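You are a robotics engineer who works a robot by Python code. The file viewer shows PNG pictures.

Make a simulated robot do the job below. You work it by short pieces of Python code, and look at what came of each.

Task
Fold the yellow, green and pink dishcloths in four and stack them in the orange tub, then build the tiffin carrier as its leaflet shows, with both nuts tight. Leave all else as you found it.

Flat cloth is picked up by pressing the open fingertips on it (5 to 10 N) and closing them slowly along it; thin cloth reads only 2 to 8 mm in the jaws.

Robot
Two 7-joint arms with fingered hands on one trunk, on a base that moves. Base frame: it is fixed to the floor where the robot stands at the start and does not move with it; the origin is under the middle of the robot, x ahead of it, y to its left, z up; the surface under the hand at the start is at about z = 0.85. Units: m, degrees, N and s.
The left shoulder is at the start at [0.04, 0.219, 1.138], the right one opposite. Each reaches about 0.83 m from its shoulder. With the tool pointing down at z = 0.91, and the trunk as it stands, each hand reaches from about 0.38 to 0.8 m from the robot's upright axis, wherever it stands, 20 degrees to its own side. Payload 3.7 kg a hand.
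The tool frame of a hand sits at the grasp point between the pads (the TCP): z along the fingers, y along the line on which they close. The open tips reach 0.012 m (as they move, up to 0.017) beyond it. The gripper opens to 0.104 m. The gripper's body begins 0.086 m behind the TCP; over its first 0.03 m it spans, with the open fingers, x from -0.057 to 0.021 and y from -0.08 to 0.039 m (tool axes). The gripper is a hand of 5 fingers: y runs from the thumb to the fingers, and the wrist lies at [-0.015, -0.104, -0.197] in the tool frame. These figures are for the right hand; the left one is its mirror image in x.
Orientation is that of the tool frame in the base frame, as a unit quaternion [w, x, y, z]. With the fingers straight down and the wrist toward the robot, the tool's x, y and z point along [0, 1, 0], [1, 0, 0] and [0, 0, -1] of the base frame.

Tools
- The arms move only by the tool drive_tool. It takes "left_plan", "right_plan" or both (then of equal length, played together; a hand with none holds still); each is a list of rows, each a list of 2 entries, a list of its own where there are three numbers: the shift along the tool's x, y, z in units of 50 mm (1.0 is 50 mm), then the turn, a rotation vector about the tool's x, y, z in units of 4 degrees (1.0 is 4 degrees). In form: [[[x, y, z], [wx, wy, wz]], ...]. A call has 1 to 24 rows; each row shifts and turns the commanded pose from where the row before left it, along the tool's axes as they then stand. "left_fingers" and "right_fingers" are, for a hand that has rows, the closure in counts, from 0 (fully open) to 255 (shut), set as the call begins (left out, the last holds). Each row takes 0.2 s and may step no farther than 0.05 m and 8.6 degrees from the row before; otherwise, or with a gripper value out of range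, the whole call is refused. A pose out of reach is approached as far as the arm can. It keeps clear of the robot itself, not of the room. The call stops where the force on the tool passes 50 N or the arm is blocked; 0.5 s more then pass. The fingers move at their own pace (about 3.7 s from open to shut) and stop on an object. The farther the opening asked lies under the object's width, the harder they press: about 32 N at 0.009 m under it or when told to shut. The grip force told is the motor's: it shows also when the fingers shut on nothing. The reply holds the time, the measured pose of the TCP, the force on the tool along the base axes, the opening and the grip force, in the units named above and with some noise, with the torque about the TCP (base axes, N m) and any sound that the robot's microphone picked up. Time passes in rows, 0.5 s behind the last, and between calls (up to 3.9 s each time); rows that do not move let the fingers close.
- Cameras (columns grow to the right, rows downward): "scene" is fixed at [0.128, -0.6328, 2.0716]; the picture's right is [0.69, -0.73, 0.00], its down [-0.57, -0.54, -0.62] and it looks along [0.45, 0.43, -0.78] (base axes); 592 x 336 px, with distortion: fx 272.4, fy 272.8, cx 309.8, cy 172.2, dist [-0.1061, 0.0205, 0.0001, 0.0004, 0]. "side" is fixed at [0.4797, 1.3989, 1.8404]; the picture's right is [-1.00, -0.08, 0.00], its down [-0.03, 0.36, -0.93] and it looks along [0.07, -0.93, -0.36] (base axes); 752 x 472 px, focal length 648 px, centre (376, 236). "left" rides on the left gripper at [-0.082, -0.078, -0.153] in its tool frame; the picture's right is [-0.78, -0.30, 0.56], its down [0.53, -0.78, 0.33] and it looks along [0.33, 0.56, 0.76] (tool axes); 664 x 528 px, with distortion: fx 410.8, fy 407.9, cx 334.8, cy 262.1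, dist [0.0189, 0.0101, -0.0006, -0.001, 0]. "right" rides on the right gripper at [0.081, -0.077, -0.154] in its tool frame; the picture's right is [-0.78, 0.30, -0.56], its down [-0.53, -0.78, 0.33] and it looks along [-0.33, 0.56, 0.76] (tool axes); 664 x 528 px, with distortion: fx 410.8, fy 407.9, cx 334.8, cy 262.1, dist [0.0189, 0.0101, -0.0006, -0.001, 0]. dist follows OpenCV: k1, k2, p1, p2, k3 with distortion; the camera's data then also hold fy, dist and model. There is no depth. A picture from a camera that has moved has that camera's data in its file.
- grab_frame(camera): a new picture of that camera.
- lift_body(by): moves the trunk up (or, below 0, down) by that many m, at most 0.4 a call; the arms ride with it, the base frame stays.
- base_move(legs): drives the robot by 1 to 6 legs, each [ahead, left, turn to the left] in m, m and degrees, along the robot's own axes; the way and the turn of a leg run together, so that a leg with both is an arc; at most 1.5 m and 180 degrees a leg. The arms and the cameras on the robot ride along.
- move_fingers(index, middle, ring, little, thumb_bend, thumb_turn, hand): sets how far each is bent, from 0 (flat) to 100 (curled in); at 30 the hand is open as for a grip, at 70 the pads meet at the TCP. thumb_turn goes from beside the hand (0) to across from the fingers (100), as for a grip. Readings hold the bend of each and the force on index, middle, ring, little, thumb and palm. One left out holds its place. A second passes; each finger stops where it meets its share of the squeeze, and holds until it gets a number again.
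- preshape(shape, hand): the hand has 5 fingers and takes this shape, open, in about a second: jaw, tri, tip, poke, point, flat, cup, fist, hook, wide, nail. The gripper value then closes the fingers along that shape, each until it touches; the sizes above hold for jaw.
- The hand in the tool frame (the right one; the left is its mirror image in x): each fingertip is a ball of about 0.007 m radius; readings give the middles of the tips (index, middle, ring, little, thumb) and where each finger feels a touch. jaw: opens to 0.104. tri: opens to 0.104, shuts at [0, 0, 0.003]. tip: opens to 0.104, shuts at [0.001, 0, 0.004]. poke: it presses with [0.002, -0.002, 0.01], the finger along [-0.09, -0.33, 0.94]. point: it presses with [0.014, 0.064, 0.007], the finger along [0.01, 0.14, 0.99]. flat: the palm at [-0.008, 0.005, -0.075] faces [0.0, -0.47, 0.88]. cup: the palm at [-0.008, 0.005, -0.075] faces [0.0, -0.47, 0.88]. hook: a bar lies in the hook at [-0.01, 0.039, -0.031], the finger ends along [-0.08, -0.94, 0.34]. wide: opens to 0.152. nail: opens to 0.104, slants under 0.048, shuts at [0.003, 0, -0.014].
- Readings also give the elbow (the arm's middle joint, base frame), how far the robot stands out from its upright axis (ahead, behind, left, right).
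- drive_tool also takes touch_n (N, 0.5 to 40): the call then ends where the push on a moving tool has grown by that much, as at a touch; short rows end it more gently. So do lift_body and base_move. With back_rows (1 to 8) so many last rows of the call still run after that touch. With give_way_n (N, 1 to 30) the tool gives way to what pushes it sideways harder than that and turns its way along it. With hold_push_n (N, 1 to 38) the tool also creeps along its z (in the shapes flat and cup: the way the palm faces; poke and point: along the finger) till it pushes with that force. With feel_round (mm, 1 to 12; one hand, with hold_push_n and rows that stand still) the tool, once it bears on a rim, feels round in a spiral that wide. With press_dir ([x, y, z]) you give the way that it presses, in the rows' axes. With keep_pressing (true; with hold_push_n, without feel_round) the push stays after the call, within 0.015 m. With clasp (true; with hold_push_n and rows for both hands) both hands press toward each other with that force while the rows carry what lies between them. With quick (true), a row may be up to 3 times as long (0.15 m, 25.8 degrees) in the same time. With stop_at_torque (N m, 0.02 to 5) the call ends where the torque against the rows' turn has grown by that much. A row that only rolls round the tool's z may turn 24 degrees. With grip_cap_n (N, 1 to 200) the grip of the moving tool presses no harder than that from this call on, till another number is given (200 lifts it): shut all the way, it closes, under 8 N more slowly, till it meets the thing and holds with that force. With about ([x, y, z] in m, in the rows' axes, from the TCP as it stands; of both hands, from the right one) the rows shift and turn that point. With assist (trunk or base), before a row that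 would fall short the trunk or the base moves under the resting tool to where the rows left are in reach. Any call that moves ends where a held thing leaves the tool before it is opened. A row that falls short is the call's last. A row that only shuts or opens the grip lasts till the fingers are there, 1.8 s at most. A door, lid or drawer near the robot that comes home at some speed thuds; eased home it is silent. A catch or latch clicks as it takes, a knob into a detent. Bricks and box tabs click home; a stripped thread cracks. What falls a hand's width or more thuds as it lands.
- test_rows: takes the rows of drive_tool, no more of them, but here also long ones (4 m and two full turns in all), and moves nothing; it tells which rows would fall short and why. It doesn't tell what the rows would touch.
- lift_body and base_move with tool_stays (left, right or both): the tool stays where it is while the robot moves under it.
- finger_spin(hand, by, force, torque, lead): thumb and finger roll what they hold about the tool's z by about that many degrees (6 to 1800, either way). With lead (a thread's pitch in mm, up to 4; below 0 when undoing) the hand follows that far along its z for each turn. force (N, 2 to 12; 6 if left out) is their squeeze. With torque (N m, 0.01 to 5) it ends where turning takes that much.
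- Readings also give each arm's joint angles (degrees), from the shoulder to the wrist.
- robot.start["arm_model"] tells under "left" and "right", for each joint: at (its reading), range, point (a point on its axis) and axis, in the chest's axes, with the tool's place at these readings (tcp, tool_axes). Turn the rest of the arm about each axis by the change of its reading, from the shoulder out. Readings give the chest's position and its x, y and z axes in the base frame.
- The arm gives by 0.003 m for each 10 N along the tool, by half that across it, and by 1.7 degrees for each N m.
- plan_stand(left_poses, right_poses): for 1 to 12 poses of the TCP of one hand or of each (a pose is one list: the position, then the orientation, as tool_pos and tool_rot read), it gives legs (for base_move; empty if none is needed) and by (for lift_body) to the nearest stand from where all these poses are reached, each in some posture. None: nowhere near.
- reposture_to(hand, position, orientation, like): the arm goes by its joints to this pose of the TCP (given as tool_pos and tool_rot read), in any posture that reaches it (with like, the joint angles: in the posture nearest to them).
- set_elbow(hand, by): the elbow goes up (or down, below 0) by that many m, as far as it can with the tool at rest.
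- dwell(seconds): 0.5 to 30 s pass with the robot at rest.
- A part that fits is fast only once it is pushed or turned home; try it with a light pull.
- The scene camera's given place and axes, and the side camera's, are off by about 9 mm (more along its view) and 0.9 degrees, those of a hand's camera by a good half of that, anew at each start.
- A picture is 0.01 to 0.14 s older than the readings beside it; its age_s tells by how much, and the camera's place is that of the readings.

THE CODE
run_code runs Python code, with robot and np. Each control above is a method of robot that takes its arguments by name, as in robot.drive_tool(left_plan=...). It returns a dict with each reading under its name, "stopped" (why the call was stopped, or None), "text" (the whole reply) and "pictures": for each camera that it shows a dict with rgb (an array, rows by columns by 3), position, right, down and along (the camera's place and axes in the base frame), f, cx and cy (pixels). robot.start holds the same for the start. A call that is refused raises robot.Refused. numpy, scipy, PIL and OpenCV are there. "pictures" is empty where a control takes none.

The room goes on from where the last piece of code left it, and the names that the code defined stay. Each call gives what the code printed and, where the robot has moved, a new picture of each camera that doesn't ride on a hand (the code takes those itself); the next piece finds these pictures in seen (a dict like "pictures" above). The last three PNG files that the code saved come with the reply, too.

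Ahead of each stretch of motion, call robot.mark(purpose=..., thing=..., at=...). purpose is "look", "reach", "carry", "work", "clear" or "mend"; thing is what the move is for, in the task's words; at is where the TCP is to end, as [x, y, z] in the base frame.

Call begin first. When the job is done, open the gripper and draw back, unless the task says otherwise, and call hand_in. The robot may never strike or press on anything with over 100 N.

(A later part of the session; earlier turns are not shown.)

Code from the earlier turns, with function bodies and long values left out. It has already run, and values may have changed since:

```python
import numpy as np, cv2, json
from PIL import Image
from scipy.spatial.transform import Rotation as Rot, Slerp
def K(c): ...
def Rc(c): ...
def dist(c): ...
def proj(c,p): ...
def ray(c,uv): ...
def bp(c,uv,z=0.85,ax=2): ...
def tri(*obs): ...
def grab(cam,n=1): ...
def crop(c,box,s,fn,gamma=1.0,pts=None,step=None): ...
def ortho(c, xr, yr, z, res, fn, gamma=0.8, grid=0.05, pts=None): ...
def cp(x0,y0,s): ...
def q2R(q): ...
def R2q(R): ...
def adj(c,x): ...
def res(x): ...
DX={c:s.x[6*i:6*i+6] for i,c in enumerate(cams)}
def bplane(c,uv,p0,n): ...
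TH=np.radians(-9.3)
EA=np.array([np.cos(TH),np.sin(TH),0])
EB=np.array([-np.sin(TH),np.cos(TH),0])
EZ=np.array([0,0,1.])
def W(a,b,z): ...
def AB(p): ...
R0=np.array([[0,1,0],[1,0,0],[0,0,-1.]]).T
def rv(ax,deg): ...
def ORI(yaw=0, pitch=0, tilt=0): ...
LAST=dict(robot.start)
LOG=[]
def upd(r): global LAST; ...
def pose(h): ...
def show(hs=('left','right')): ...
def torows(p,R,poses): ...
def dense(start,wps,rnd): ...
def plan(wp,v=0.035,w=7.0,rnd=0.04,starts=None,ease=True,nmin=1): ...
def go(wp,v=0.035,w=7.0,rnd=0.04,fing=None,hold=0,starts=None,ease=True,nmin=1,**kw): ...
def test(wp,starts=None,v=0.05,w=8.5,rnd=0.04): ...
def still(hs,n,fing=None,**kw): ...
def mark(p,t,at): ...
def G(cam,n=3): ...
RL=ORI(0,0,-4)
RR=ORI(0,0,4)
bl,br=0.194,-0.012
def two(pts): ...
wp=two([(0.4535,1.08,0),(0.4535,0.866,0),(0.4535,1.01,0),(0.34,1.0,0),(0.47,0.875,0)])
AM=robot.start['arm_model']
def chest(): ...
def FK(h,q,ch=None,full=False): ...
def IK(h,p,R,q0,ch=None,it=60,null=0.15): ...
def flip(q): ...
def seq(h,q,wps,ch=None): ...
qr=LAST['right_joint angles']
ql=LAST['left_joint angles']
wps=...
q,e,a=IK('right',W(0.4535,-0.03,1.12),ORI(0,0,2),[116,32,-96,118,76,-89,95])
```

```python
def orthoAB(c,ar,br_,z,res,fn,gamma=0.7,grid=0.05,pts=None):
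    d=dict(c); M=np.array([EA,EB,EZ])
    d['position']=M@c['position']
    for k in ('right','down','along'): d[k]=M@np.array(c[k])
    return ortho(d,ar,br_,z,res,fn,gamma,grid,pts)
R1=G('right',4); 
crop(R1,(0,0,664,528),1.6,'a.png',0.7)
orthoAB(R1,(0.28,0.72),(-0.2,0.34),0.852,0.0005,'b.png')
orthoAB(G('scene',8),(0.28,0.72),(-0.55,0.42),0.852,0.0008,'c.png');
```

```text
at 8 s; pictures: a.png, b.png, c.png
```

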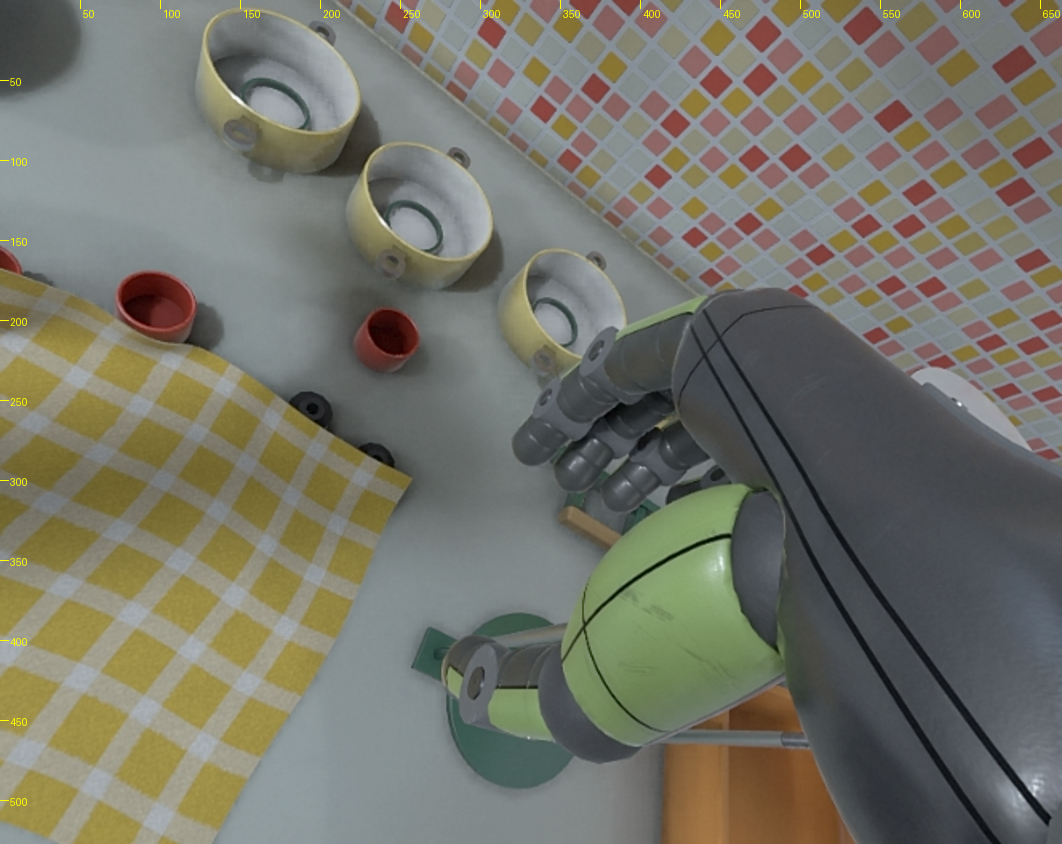

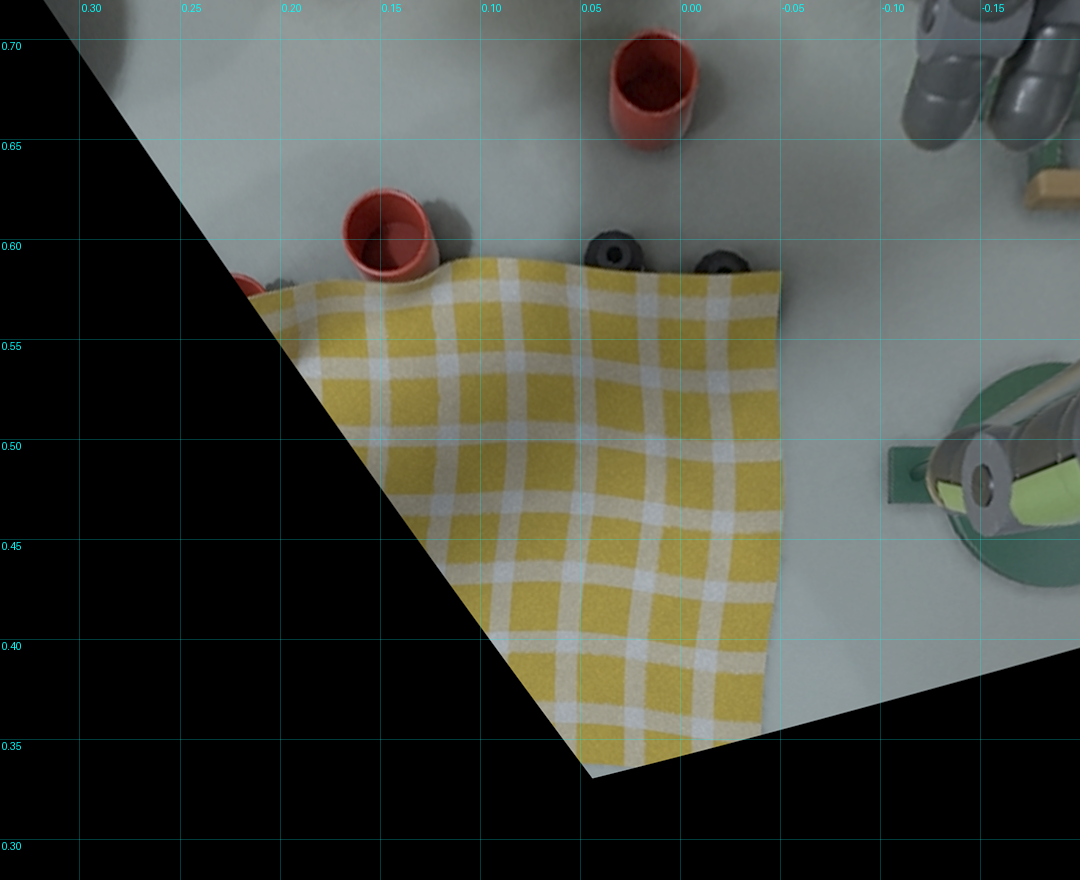

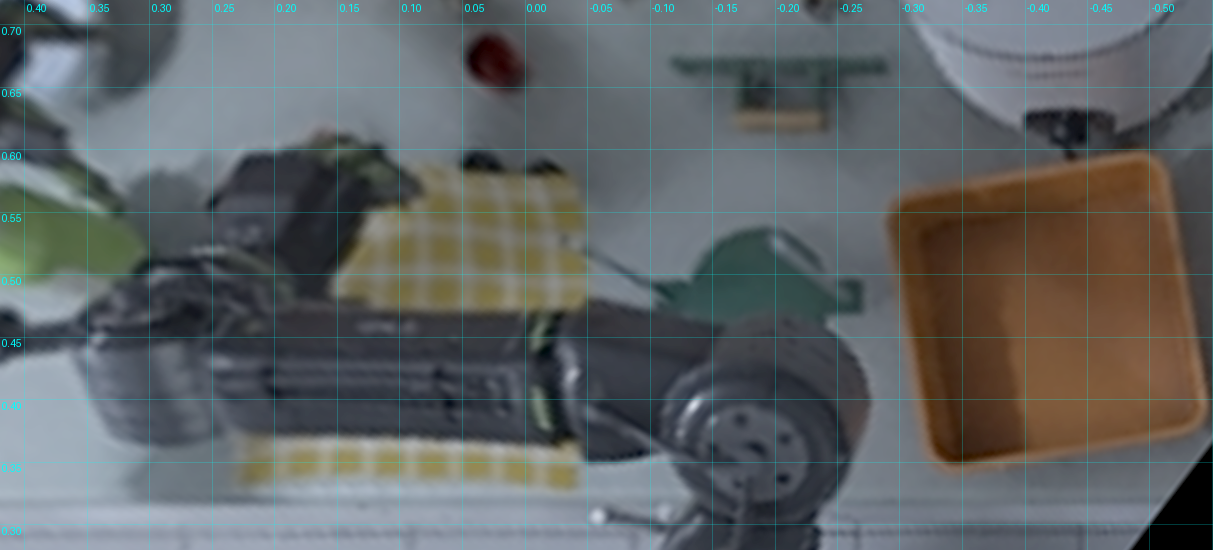

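```python
am=0.457
mark('reach','yellow dishcloth',W(am,br,0.864))
r=go(dict(left=[(W(am+0.01,bl,1.02),RL),(W(am,bl,0.874),RL)],right=[(W(am,br,1.03),RR),(W(am,br,0.874),RR)]),fing=dict(left=125)); show()
if not r['stopped']:
    r=still(['left','right'],6,hold_push_n=6); show(); print(r['text'][:300]); print(LAST['left_fingertips'],LAST['right_fingertips'])
def both(fn='a.png',g=0.7,s=1.0):
    global HL,HR
    HL=G('left',2);HR=G('right',2)
    a=np.hstack([HL['rgb'],HR['rgb']]); a=((a/255.)**g*255).astype(np.uint8); im=Image.fromarray(a)
    if s!=1: im=im.resize((int(im.size[0]*s),int(im.size[1]*s)),Image.BICUBIC)
    im.save(fn)
both()
```

```text
t 10.7 stopped: None base [-0.0034, 0.0034, 0.0] chest z 1.1365
  left xyz [0.482  0.1175 0.8751] abz [0.4567 0.1938 0.8751] F [0.2, 0.1, -0.1] T [-0.02, 0.01, -0.01] open 0.0528 grip 0.1 ff [0.0, 0.0, 0.0, 0.0, 0.0, 0.0] 
     q [61.0, 43.5, -68.1, 117.5, 41.6, -77.8, 60.9] elbow [0.256, 0.4238, 1.0262]
  right xyz [ 0.4497 -0.0854  0.8741] abz [ 0.4576 -0.0116  0.8741] F [0.2, 0.2, 0.0] T [-0.02, 0.03, -0.01] open 0.0526 grip 0.1 ff [0.1, 0.0, 0.1, 0.1, 0.0, 0.0] 
     q [96.7, 33.0, -111.1, 122.2, 47.3, -77.4, 109.9] elbow [0.3151, -0.3762, 1.1621]
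t 12.4 stopped: None base [-0.0034, 0.0034, 0.0] chest z 1.1367
  left xyz [0.4826 0.1163 0.8646] abz [0.4575 0.1928 0.8646] F [-0.3, 1.1, 6.8] T [0.05, -0.02, 0.03] open 0.053 grip 0.0 ff [0.0, 0.0, 0.0, 0.1, 0.1, 0.0] 
     q [59.7, 43.2, -68.6, 116.8, 39.8, -76.6, 61.1] elbow [0.254, 0.4231, 1.02]
  right xyz [ 0.45   -0.0839  0.861 ] abz [ 0.4576 -0.0101  0.861 ] F [0.5, 0.0, 3.1] T [-0.09, -0.08, -0.02] open 0.0528 grip 0.0 ff [0.0, 0.0, 0.0, 0.0, 0.0, 0.0] 
     q [94.7, 32.4, -111.8, 121.3, 44.8, -77.1, 110.7] elbow [0.318, -0.373, 1.153]
clock: 12.4
left_tool_pos: [0.4826, 0.1163, 0.8646]
left_tool_rot: [0.025, 0.762, 0.647, -0.022]
left_ft_force: [-0.3, 1.1, 6.8]
left_mean force: [0.15, 0.28, 2.21]
left_ft_torque: [0.05, -0.02, 0.03]
left_opening: 0.053
left_gripper_force: 0.0
left_shape: jaw
left_bend: [50.0, 50.0, 49.0, 49.0, 49.
[[-0.0059, 0.033, 0.0034], [0.011, 0.0333, 0.0032], [0.0277, 0.0337, -0.0003], [0.043, 0.0362, -0.0122], [0.0, -0.0354, 0.0033]] [[0.006, 0.0325, 0.0043], [-0.0112, 0.0343, 0.005], [-0.0273, 0.0339, -0.0008], [-0.0428, 0.0357, -0.012], [0.0011, -0.0348, 0.0031]]
at 12 s; pictures: scene, side, a.png
```

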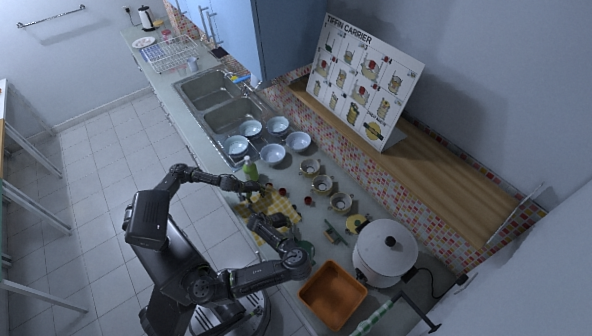

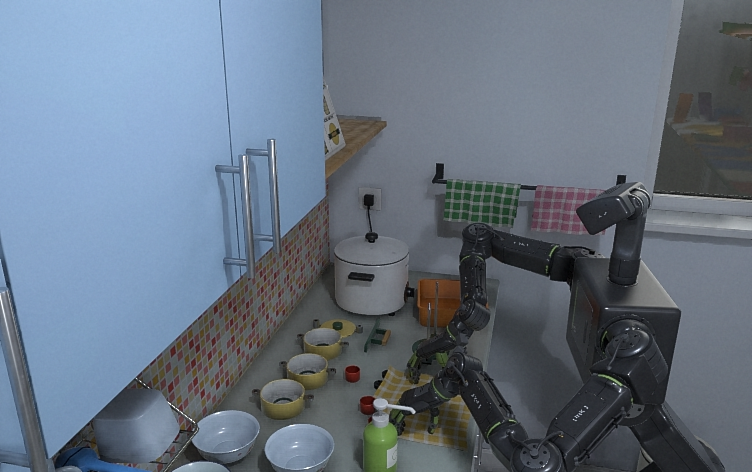

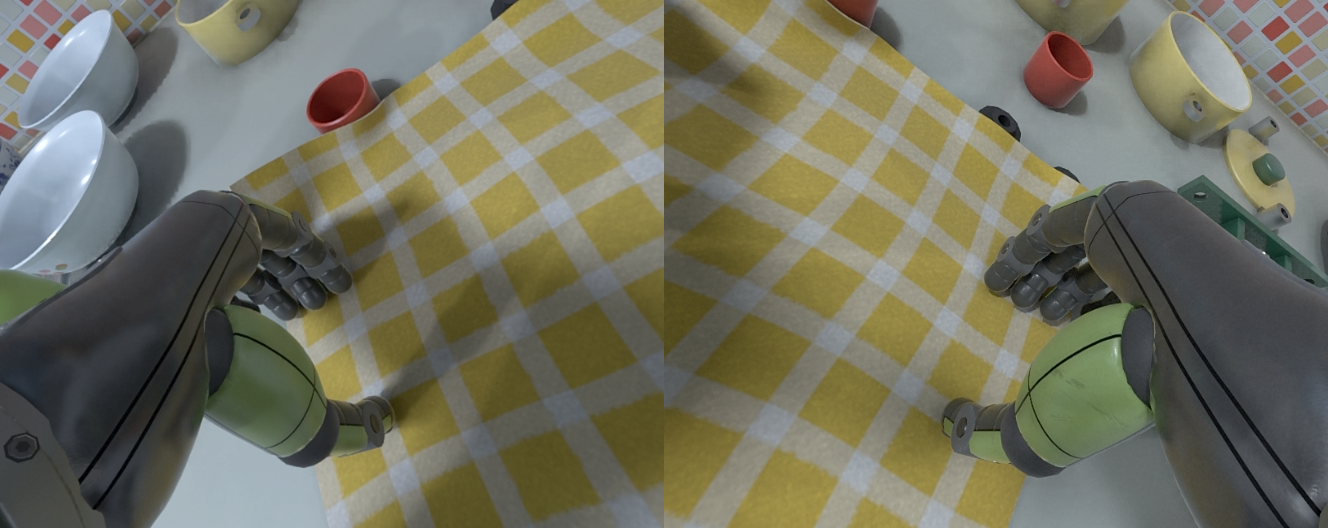

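```python
r=still(['left','right'],4,hold_push_n=7); show()
r=still(['left','right'],11,fing=dict(left=255,right=255),hold_push_n=7); show(); print(LAST['left_fingertips'],LAST['right_fingertips'])
both()
```

```text
t 13.5 stopped: None base [-0.0034, 0.0034, 0.0] chest z 1.1367
  left xyz [0.4823 0.1163 0.8646] abz [0.4572 0.1927 0.8646] F [-0.6, 1.1, 8.3] T [0.06, 0.01, 0.03] open 0.0528 grip 0.0 ff [0.1, 0.1, 0.0, 0.1, 0.0, 0.0] 
     q [59.6, 43.2, -68.6, 116.8, 39.7, -76.5, 61.1] elbow [0.254, 0.4231, 1.02]
  right xyz [ 0.4504 -0.0839  0.8605] abz [ 0.458  -0.01    0.8605] F [1.0, -0.2, 5.9] T [-0.11, -0.08, -0.02] open 0.053 grip 0.1 ff [0.1, 0.0, 0.0, 0.0, 0.1, 0.0] 
     q [94.5, 32.2, -111.8, 121.2, 44.5, -77.2, 110.8] elbow [0.3179, -0.3729, 1.1521]
t 18.3 stopped: None base [-0.0034, 0.0034, 0.0] chest z 1.1367
  left xyz [0.4819 0.1151 0.864 ] abz [0.457  0.1915 0.864 ] F [-1.0, 0.0, 7.0] T [-0.05, 0.0, -0.01] open 0.0 grip 32.0 ff [0.0, 0.0, 0.0, 0.0, 0.0, 0.0] 
     q [59.5, 43.1, -68.6, 116.7, 39.8, -76.3, 61.0] elbow [0.2539, 0.4218, 1.0197]
  right xyz [ 0.4499 -0.0833  0.8621] abz [ 0.4574 -0.0095  0.8621] F [-1.1, 0.4, 6.8] T [0.01, 0.03, -0.01] open 0.0 grip 32.2 ff [0.0, 0.0, 0.0, 0.1, 0.1, 0.0] 
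     q [94.6, 32.4, -111.5, 121.2, 44.9, -77.2, 110.6] elbow [0.3179, -0.3729, 1.1521]
[[-0.0072, 0.0055, 0.0057], [0.0126, 0.0, 0.0024], [0.0271, 0.0002, -0.0001], [0.0435, 0.0009, -0.0119], [-0.001, -0.0071, 0.0028]] [[0.0067, 0.0047, 0.0051], [-0.0076, 0.004, 0.0037], [-0.0286, 0.0002, 0.0001], [-0.0414, 0.0021, -0.0116], [0.0024, -0.0092, 0.0033]]
at 18 s; pictures: scene, side, a.png
```

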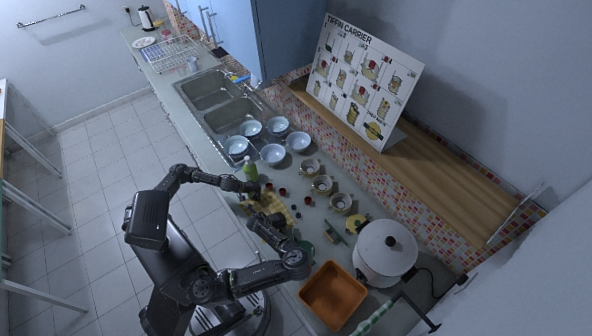

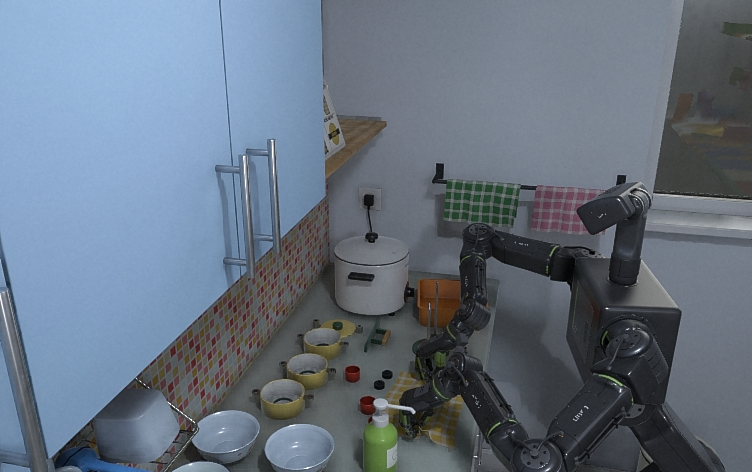

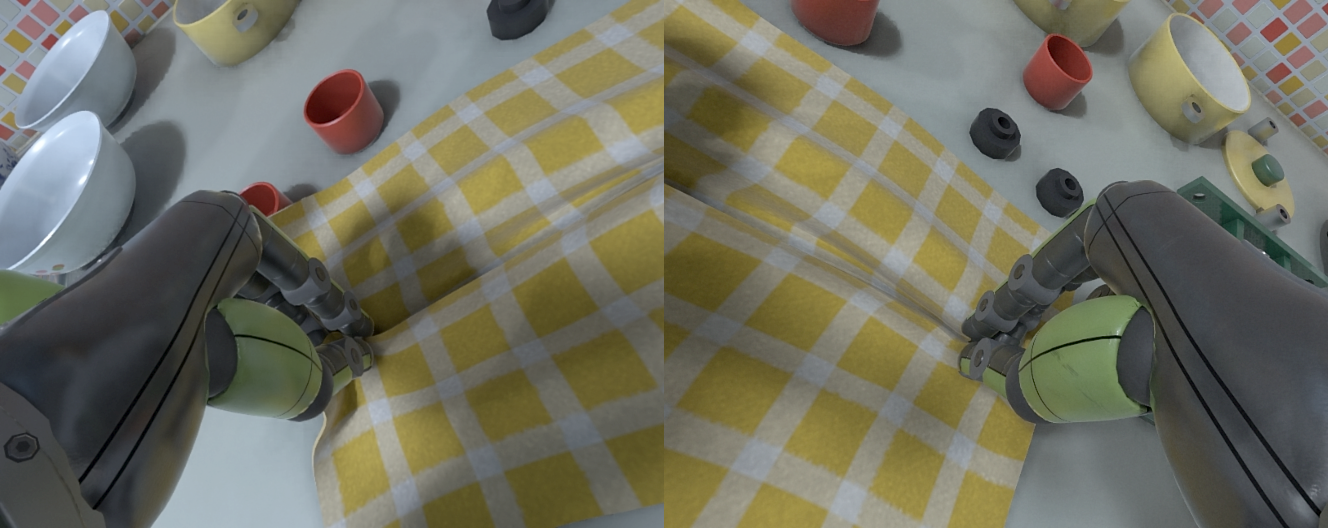

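```python
both()
crop(HL,(270,240,490,440),5,'a.png',0.6)
crop(HR,(170,240,390,440),5,'b.png',0.6)
crop(G('side',6),(340,340,500,460),7,'c.png',0.7)
```

```text
at 18 s; pictures: a.png, b.png, c.png
```

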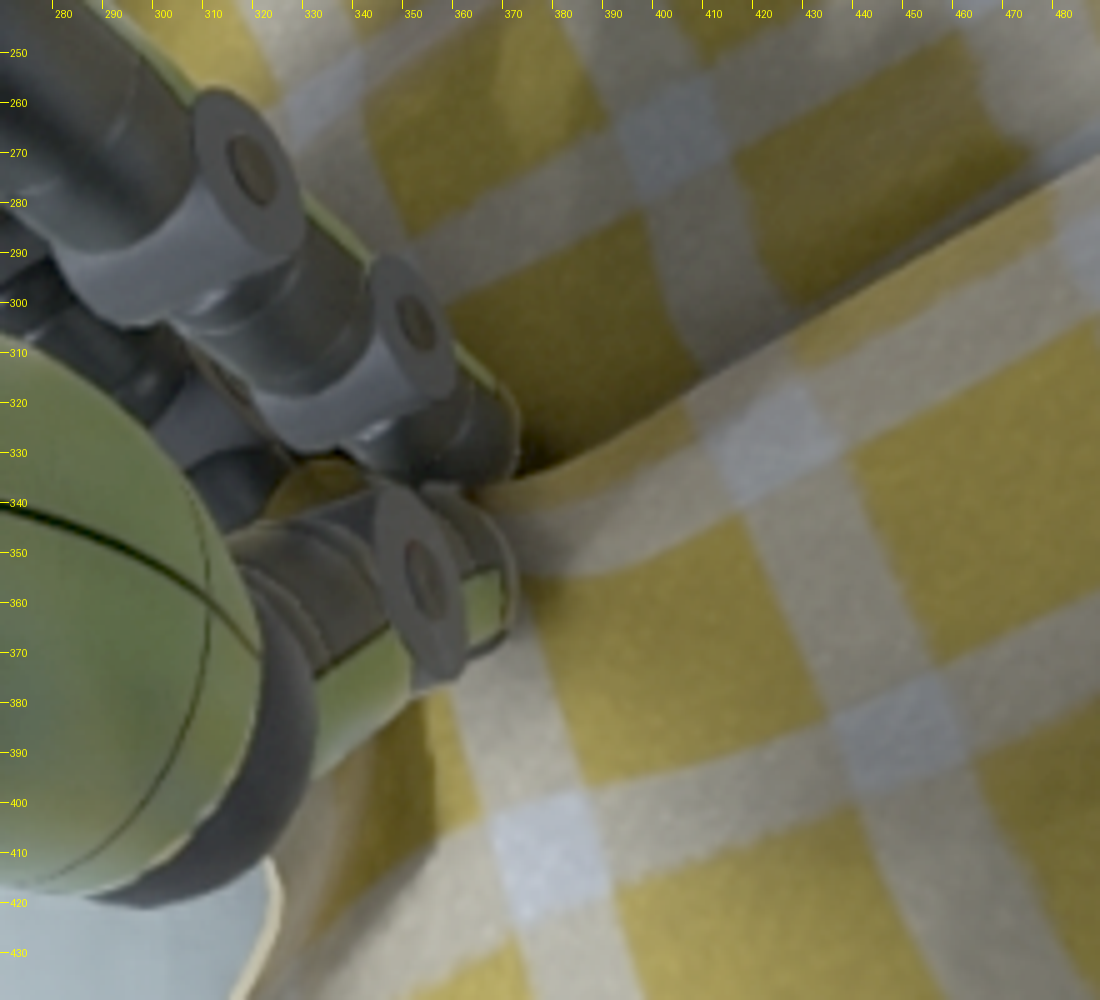

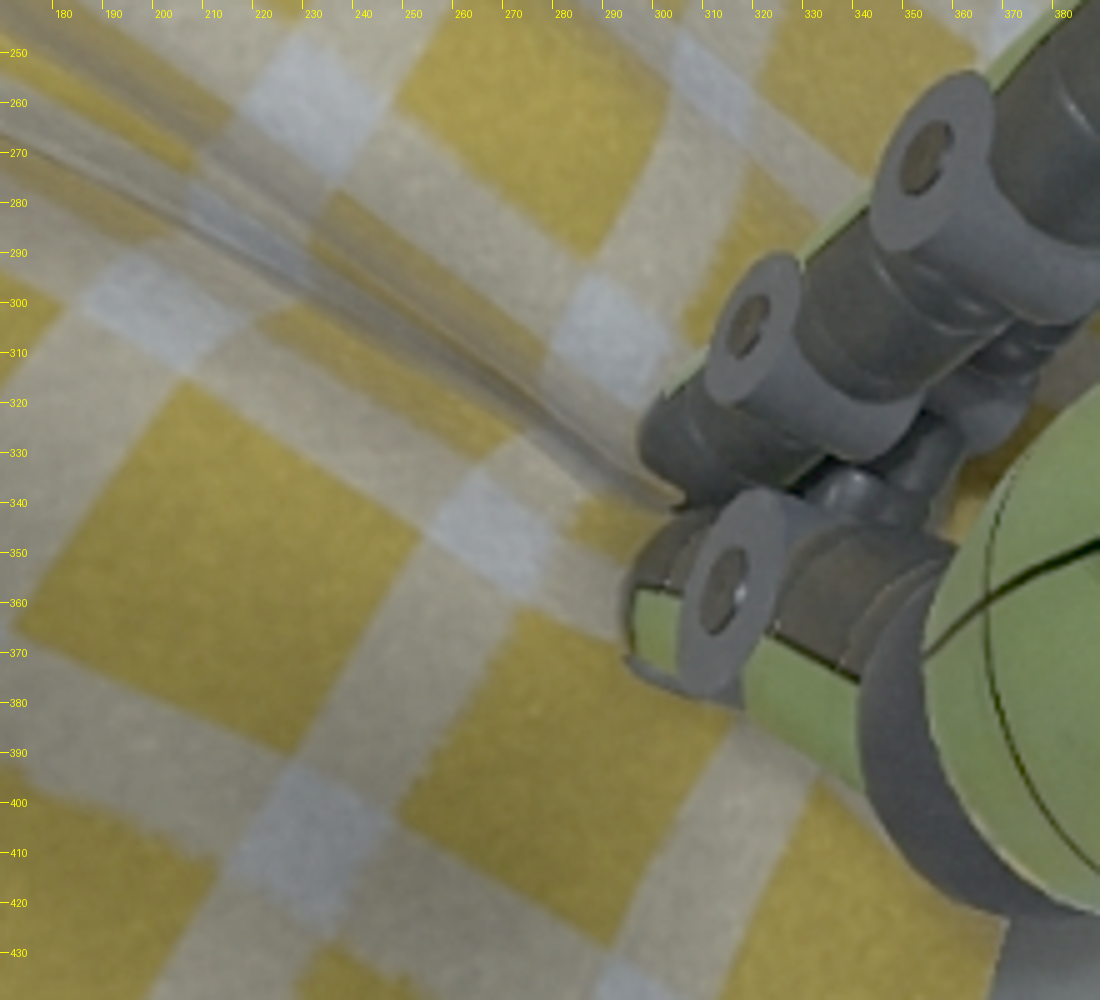

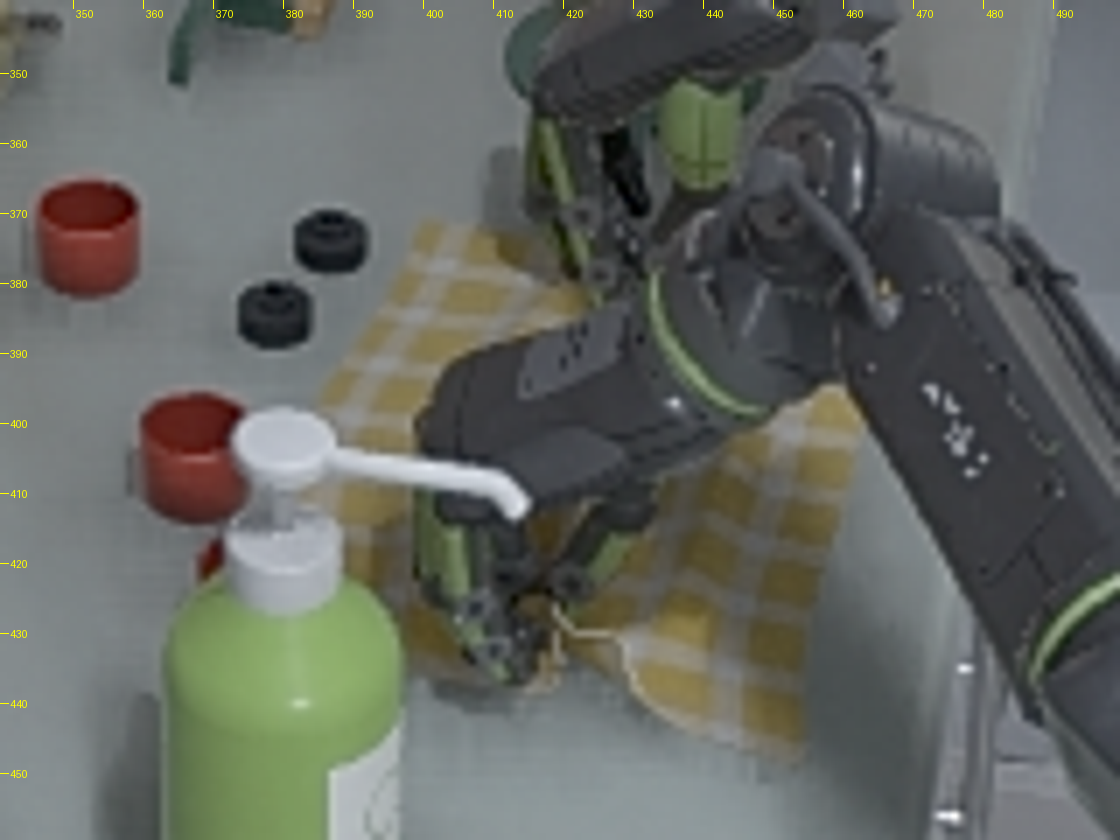

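```python
mark('work','yellow dishcloth',W(0.365,br,0.872))
r=go(dict(left=[(W(am,bl,0.90),RL),(W(am+0.025,bl,1.0),RL)],right=[(W(am,br,0.90),RR),(W(am+0.025,br,1.0),RR)]),v=0.018); show()
both()
crop(G('side',4),(340,300,500,460),6,'c.png',0.7)
```

```text
t 20.5 stopped: None base [-0.0034, 0.0034, 0.0] chest z 1.1375
  left xyz [0.5074 0.1141 0.9958] abz [0.4823 0.1946 0.9958] F [-0.4, -2.5, -0.2] T [0.0, -0.02, 0.01] open 0.0 grip 31.7 ff [0.0, 0.1, 0.0, 0.0, 0.0, 0.0] 
     q [74.7, 38.6, -59.8, 111.4, 56.9, -89.6, 54.7] elbow [0.2919, 0.404, 1.08]
  right xyz [ 0.474  -0.0894  0.9965] abz [ 0.4822 -0.0116  0.9965] F [0.4, 2.7, -0.1] T [0.0, 0.01, -0.04] open 0.0 grip 32.3 ff [0.1, 0.0, 0.0, 0.0, 0.0, 0.0] 
     q [109.3, 35.0, -100.8, 117.7, 67.0, -81.3, 96.3] elbow [0.297, -0.3849, 1.2238]
at 21 s; pictures: scene, side, a.png, c.png
```

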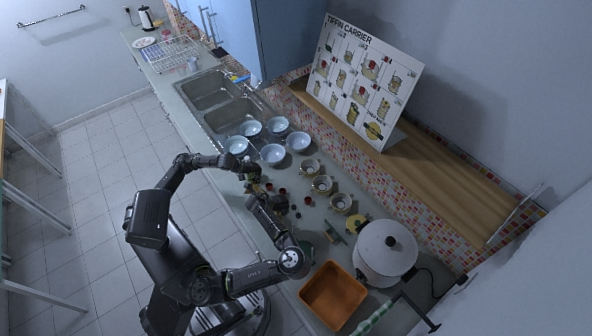

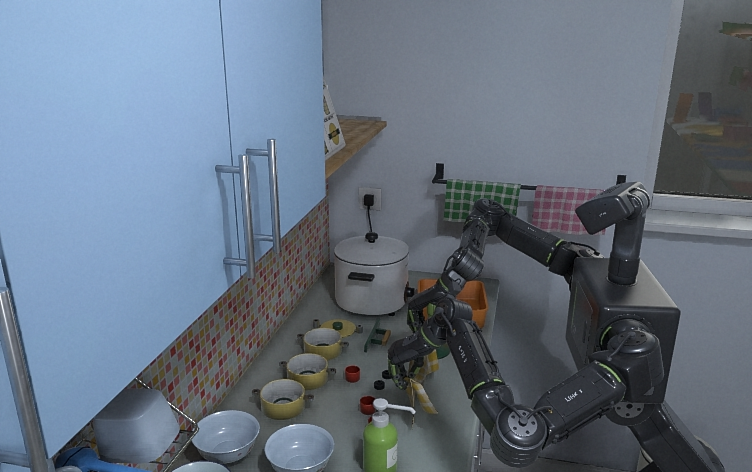

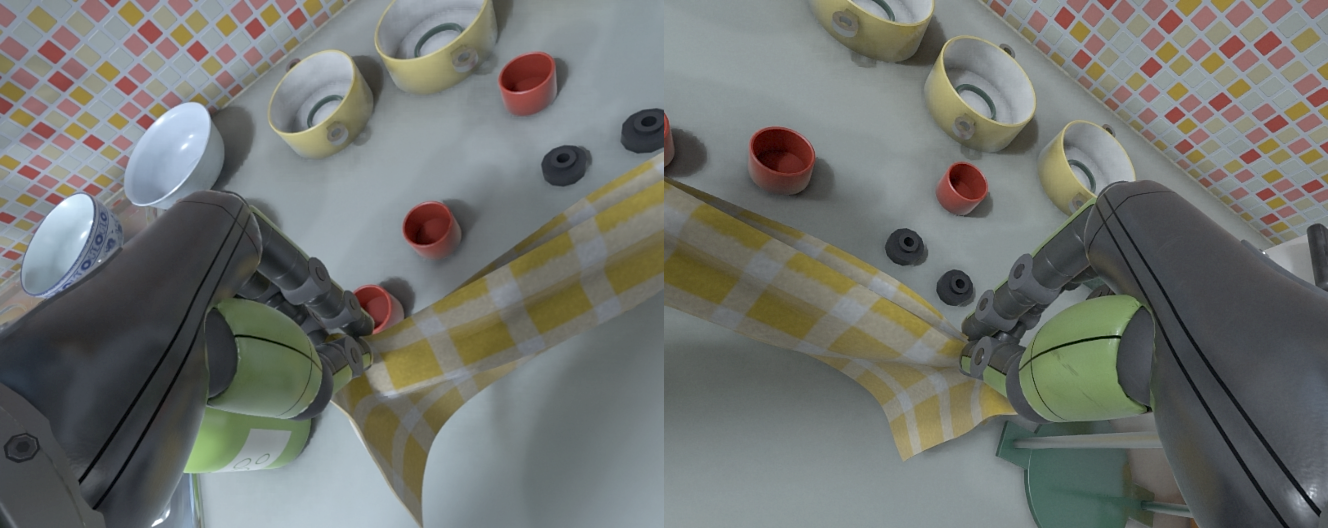

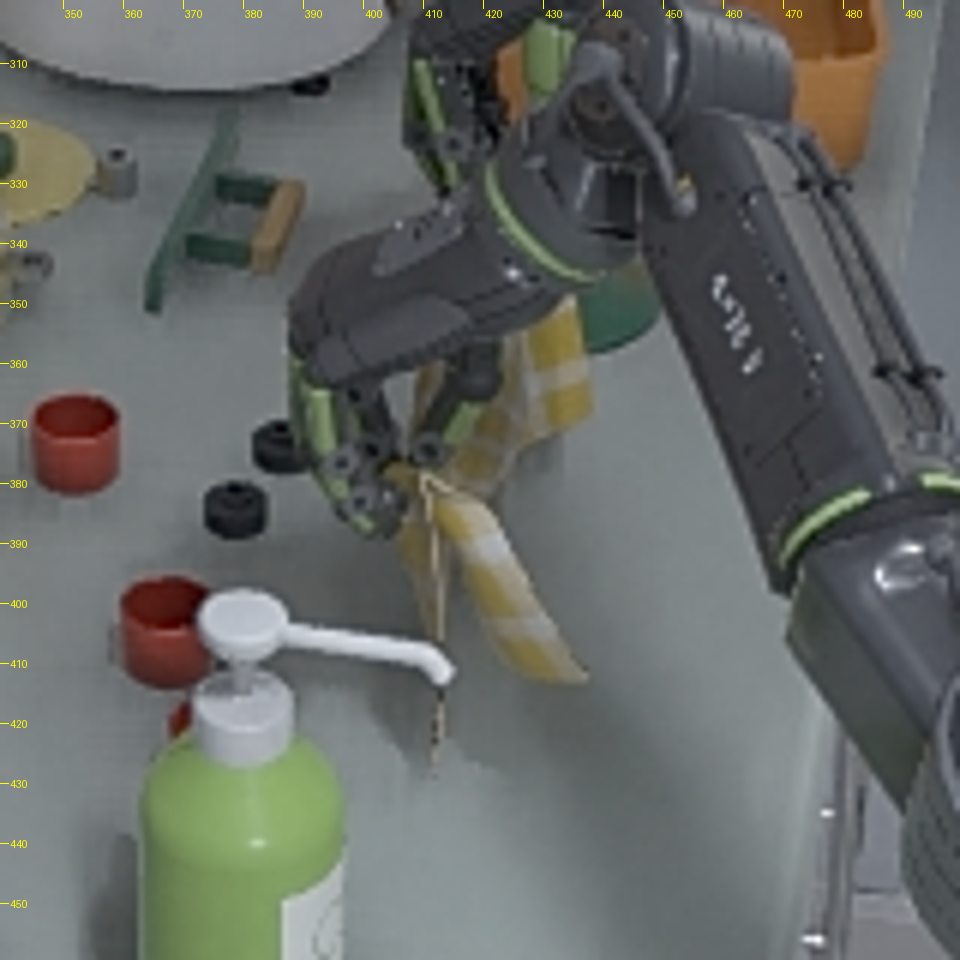

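```python
bl2,br2=0.190,-0.011
mark('work','yellow dishcloth',W(0.462,br2,0.872))
pts=[(0.40,1.005),(0.315,0.997),(0.35,0.968),(0.462,0.874)]
r=go(dict(left=[(W(a,bl2,z+0.002),RL) for a,z in pts],right=[(W(a,br2,z),RR) for a,z in pts]),v=0.016,rnd=0.015); show()
both()
crop(G('side',4),(340,330,500,460),6,'c.png',0.7)
```

```text
t 24.2 stopped: None base [-0.0034, 0.0034, 0.0] chest z 1.1376
  left xyz [0.357  0.1345 0.9975] abz [0.3306 0.1904 0.9975] F [0.3, -0.4, 0.0] T [0.04, 0.04, 0.0] open 0.0 grip 31.9 ff [0.0, 0.0, 0.0, 0.0, 0.0, 0.1] 
     q [72.8, 49.6, -55.4, 143.9, 63.9, -100.6, 74.8] elbow [0.2519, 0.4501, 1.084]
  right xyz [ 0.3181 -0.062   0.9908] abz [ 0.3239 -0.0098  0.9908] F [0.1, 0.3, -0.1] T [-0.03, 0.02, -0.02] open 0.0 grip 32.3 ff [0.1, 0.0, 0.0, 0.0, 0.0, 0.0] 
     q [113.4, 25.9, -96.1, 144.0, 74.1, -95.4, 128.2] elbow [0.3109, -0.34, 1.253]
at 25 s; pictures: scene, side, a.png, c.png
```

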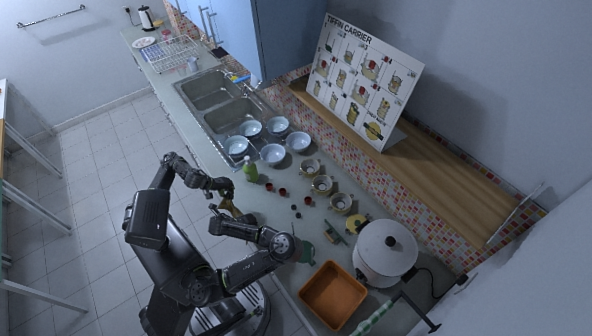

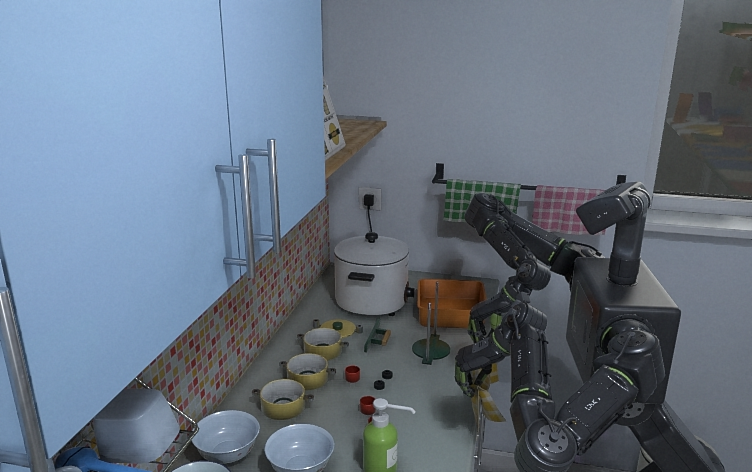

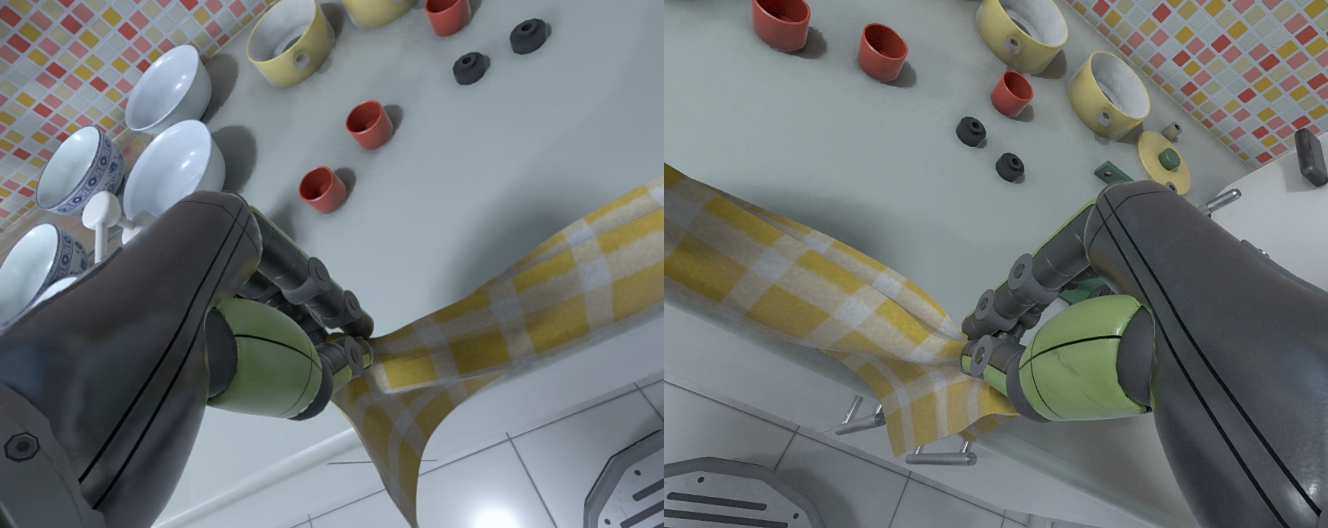

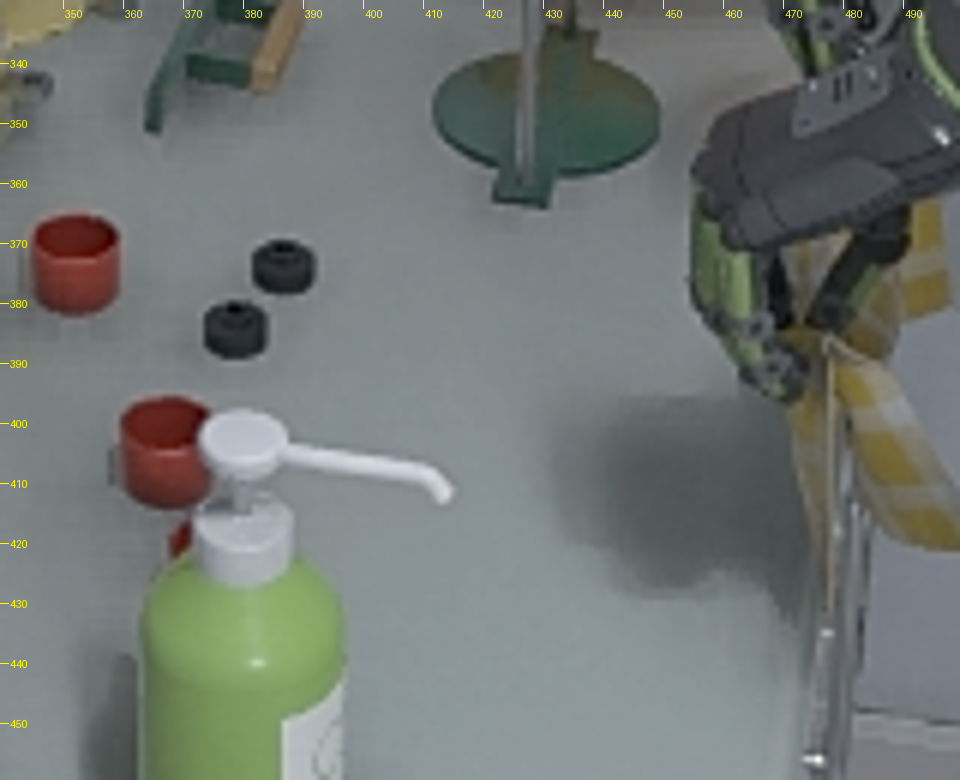

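```python
print([l for l in r['text'].split('\n') if not l.startswith(('left_','right_'))], r.keys())
PICS={'f1L':HL,'f1R':HR}
pts=[(0.355,0.966),(0.465,0.874)]
r=go(dict(left=[(W(a,bl2,z+0.002),RL) for a,z in pts],right=[(W(a,br2,z),RR) for a,z in pts]),v=0.015,rnd=0.015); show()
both()
crop(G('side',4),(340,330,500,460),6,'c.png',0.7)
```

```text
['clock: 24.2', 'left hand out of reach, approached as far as the arm can: row 11 (row 11: joint 4 at its end (1 is at the shoulder); short by 0.009 m and 0.0 degrees)', "left joints allow a turn about the tool's z of: [240.0, -90.0]", "right joints allow a turn about the tool's z of: [50.0, 0.0]", 'trunk travel left (down, up): [-0.375, 0.097]', 'robot x, y, heading: [-0.0034, 0.0034, 0.0]', 'stands out: [0.4, 0.36, 0.52, 0.41]', 'chest position: [0.0018, 0.0008, 1.1376]', 'chest axes: [[1.0, 0.0, -0.0015], [0.0, 1.0, -0.0005], [0.0015, 0.0005, 1.0]]'] dict_keys(['stopped', 'text', 'clock', 'left_tool_pos', 'left_tool_rot', 'left_ft_force', 'left_ft_torque', 'left_opening', 'left_gripper_force', 'left_shape', 'left_bend', 'left_finger forces', 'left_fingertips', 'left_joint angles', 'left_elbow', 'left hand out of reach, approached as far as the arm can', 'right_tool_pos', 'right_tool_rot', 'right_ft_force', 'right_ft_torque', 'right_opening', 'right_gripper_force', 'right_shape', 'right_bend', 'right_finger forces', 'right_fingertips', 'right_joint angles', 'right_elbow', "left joints allow a turn about the tool's z of", "right joints allow a turn about the tool's z of", 'trunk travel left (down, up)', 'robot x, y, heading', 'stands out', 'chest position', 'chest axes', 'pictures'])
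t 28.7 stopped: None base [-0.0034, 0.0034, 0.0] chest z 1.1387
  left xyz [0.4899 0.1101 0.8777] abz [0.4657 0.1878 0.8777] F [0.2, 0.0, -0.2] T [-0.01, 0.02, -0.03] open 0.0 grip 32.3 ff [0.0, 0.0, 0.0, 0.0, 0.0, 0.0] 
     q [61.1, 41.5, -67.5, 115.4, 41.8, -78.1, 60.0] elbow [0.262, 0.4161, 1.0251]
  right xyz [ 0.4567 -0.0868  0.8736] abz [ 0.4647 -0.0119  0.8736] F [0.0, 0.0, 0.2] T [0.0, 0.01, -0.01] open 0.0 grip 32.0 ff [0.0, 0.0, 0.0, 0.0, 0.0, 0.0] 
     q [98.0, 32.2, -113.3, 121.0, 46.9, -75.7, 110.7] elbow [0.317, -0.3731, 1.1701]
at 29 s; pictures: scene, side, a.png, c.png
```

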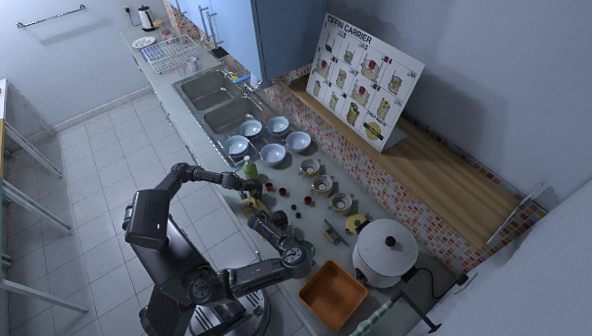

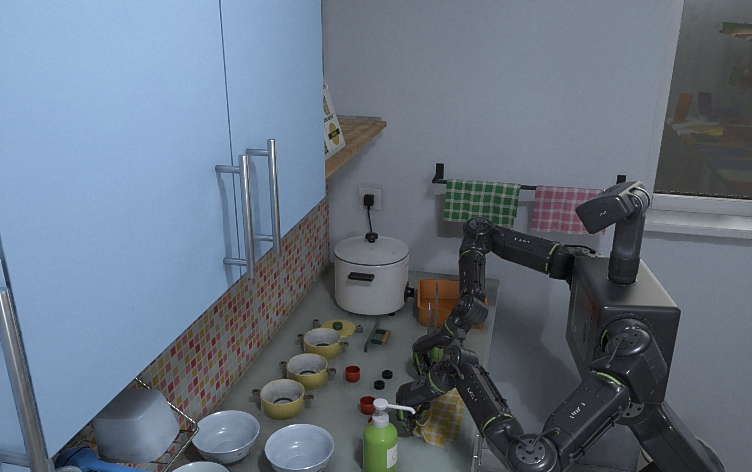

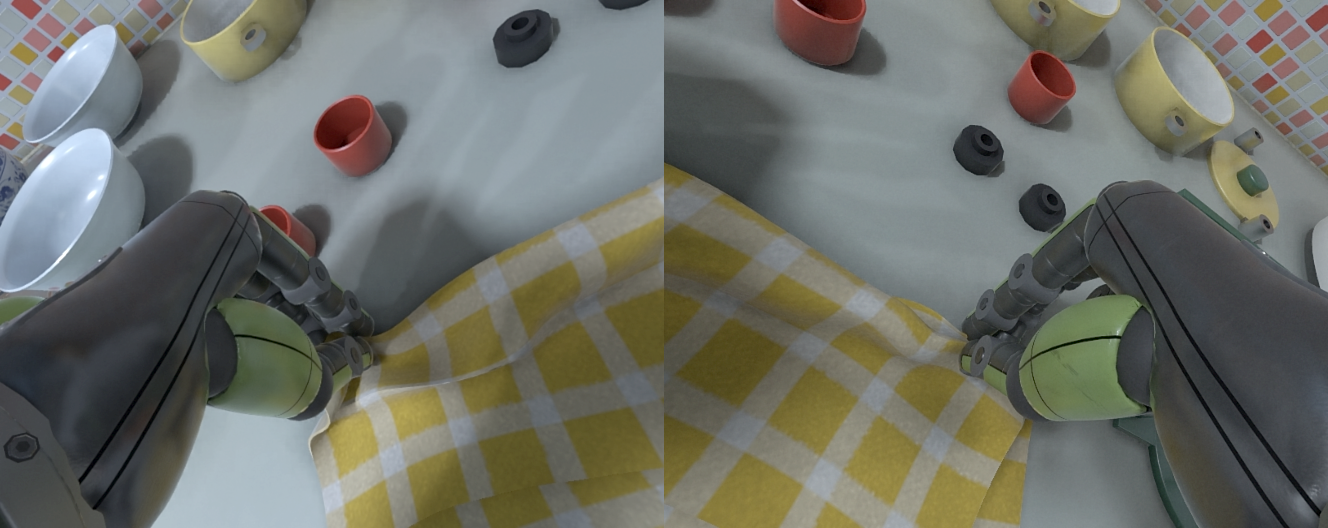

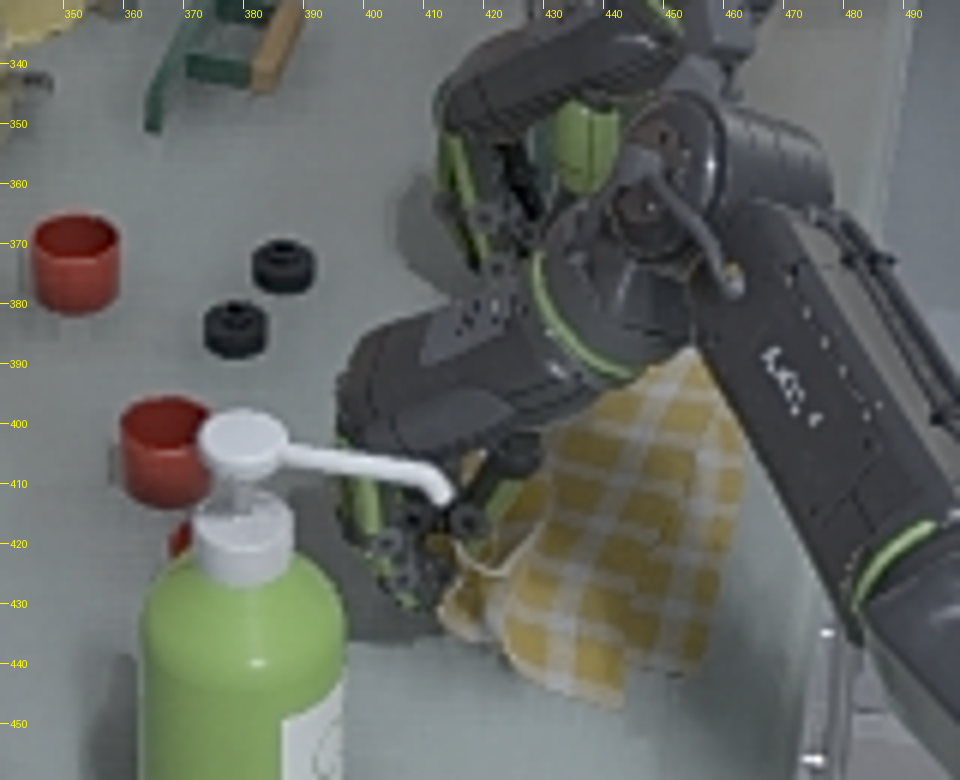

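```python
a=orthoAB(HL,(0.30,0.56),(-0.08,0.27),0.854,0.0005,'a.png')
a=orthoAB(HR,(0.30,0.56),(-0.08,0.27),0.854,0.0005,'b.png')
a=orthoAB(G('side',6),(0.30,0.56),(-0.08,0.27),0.854,0.0005,'c.png')
```

```text
at 29 s; pictures: a.png, b.png, c.png
```

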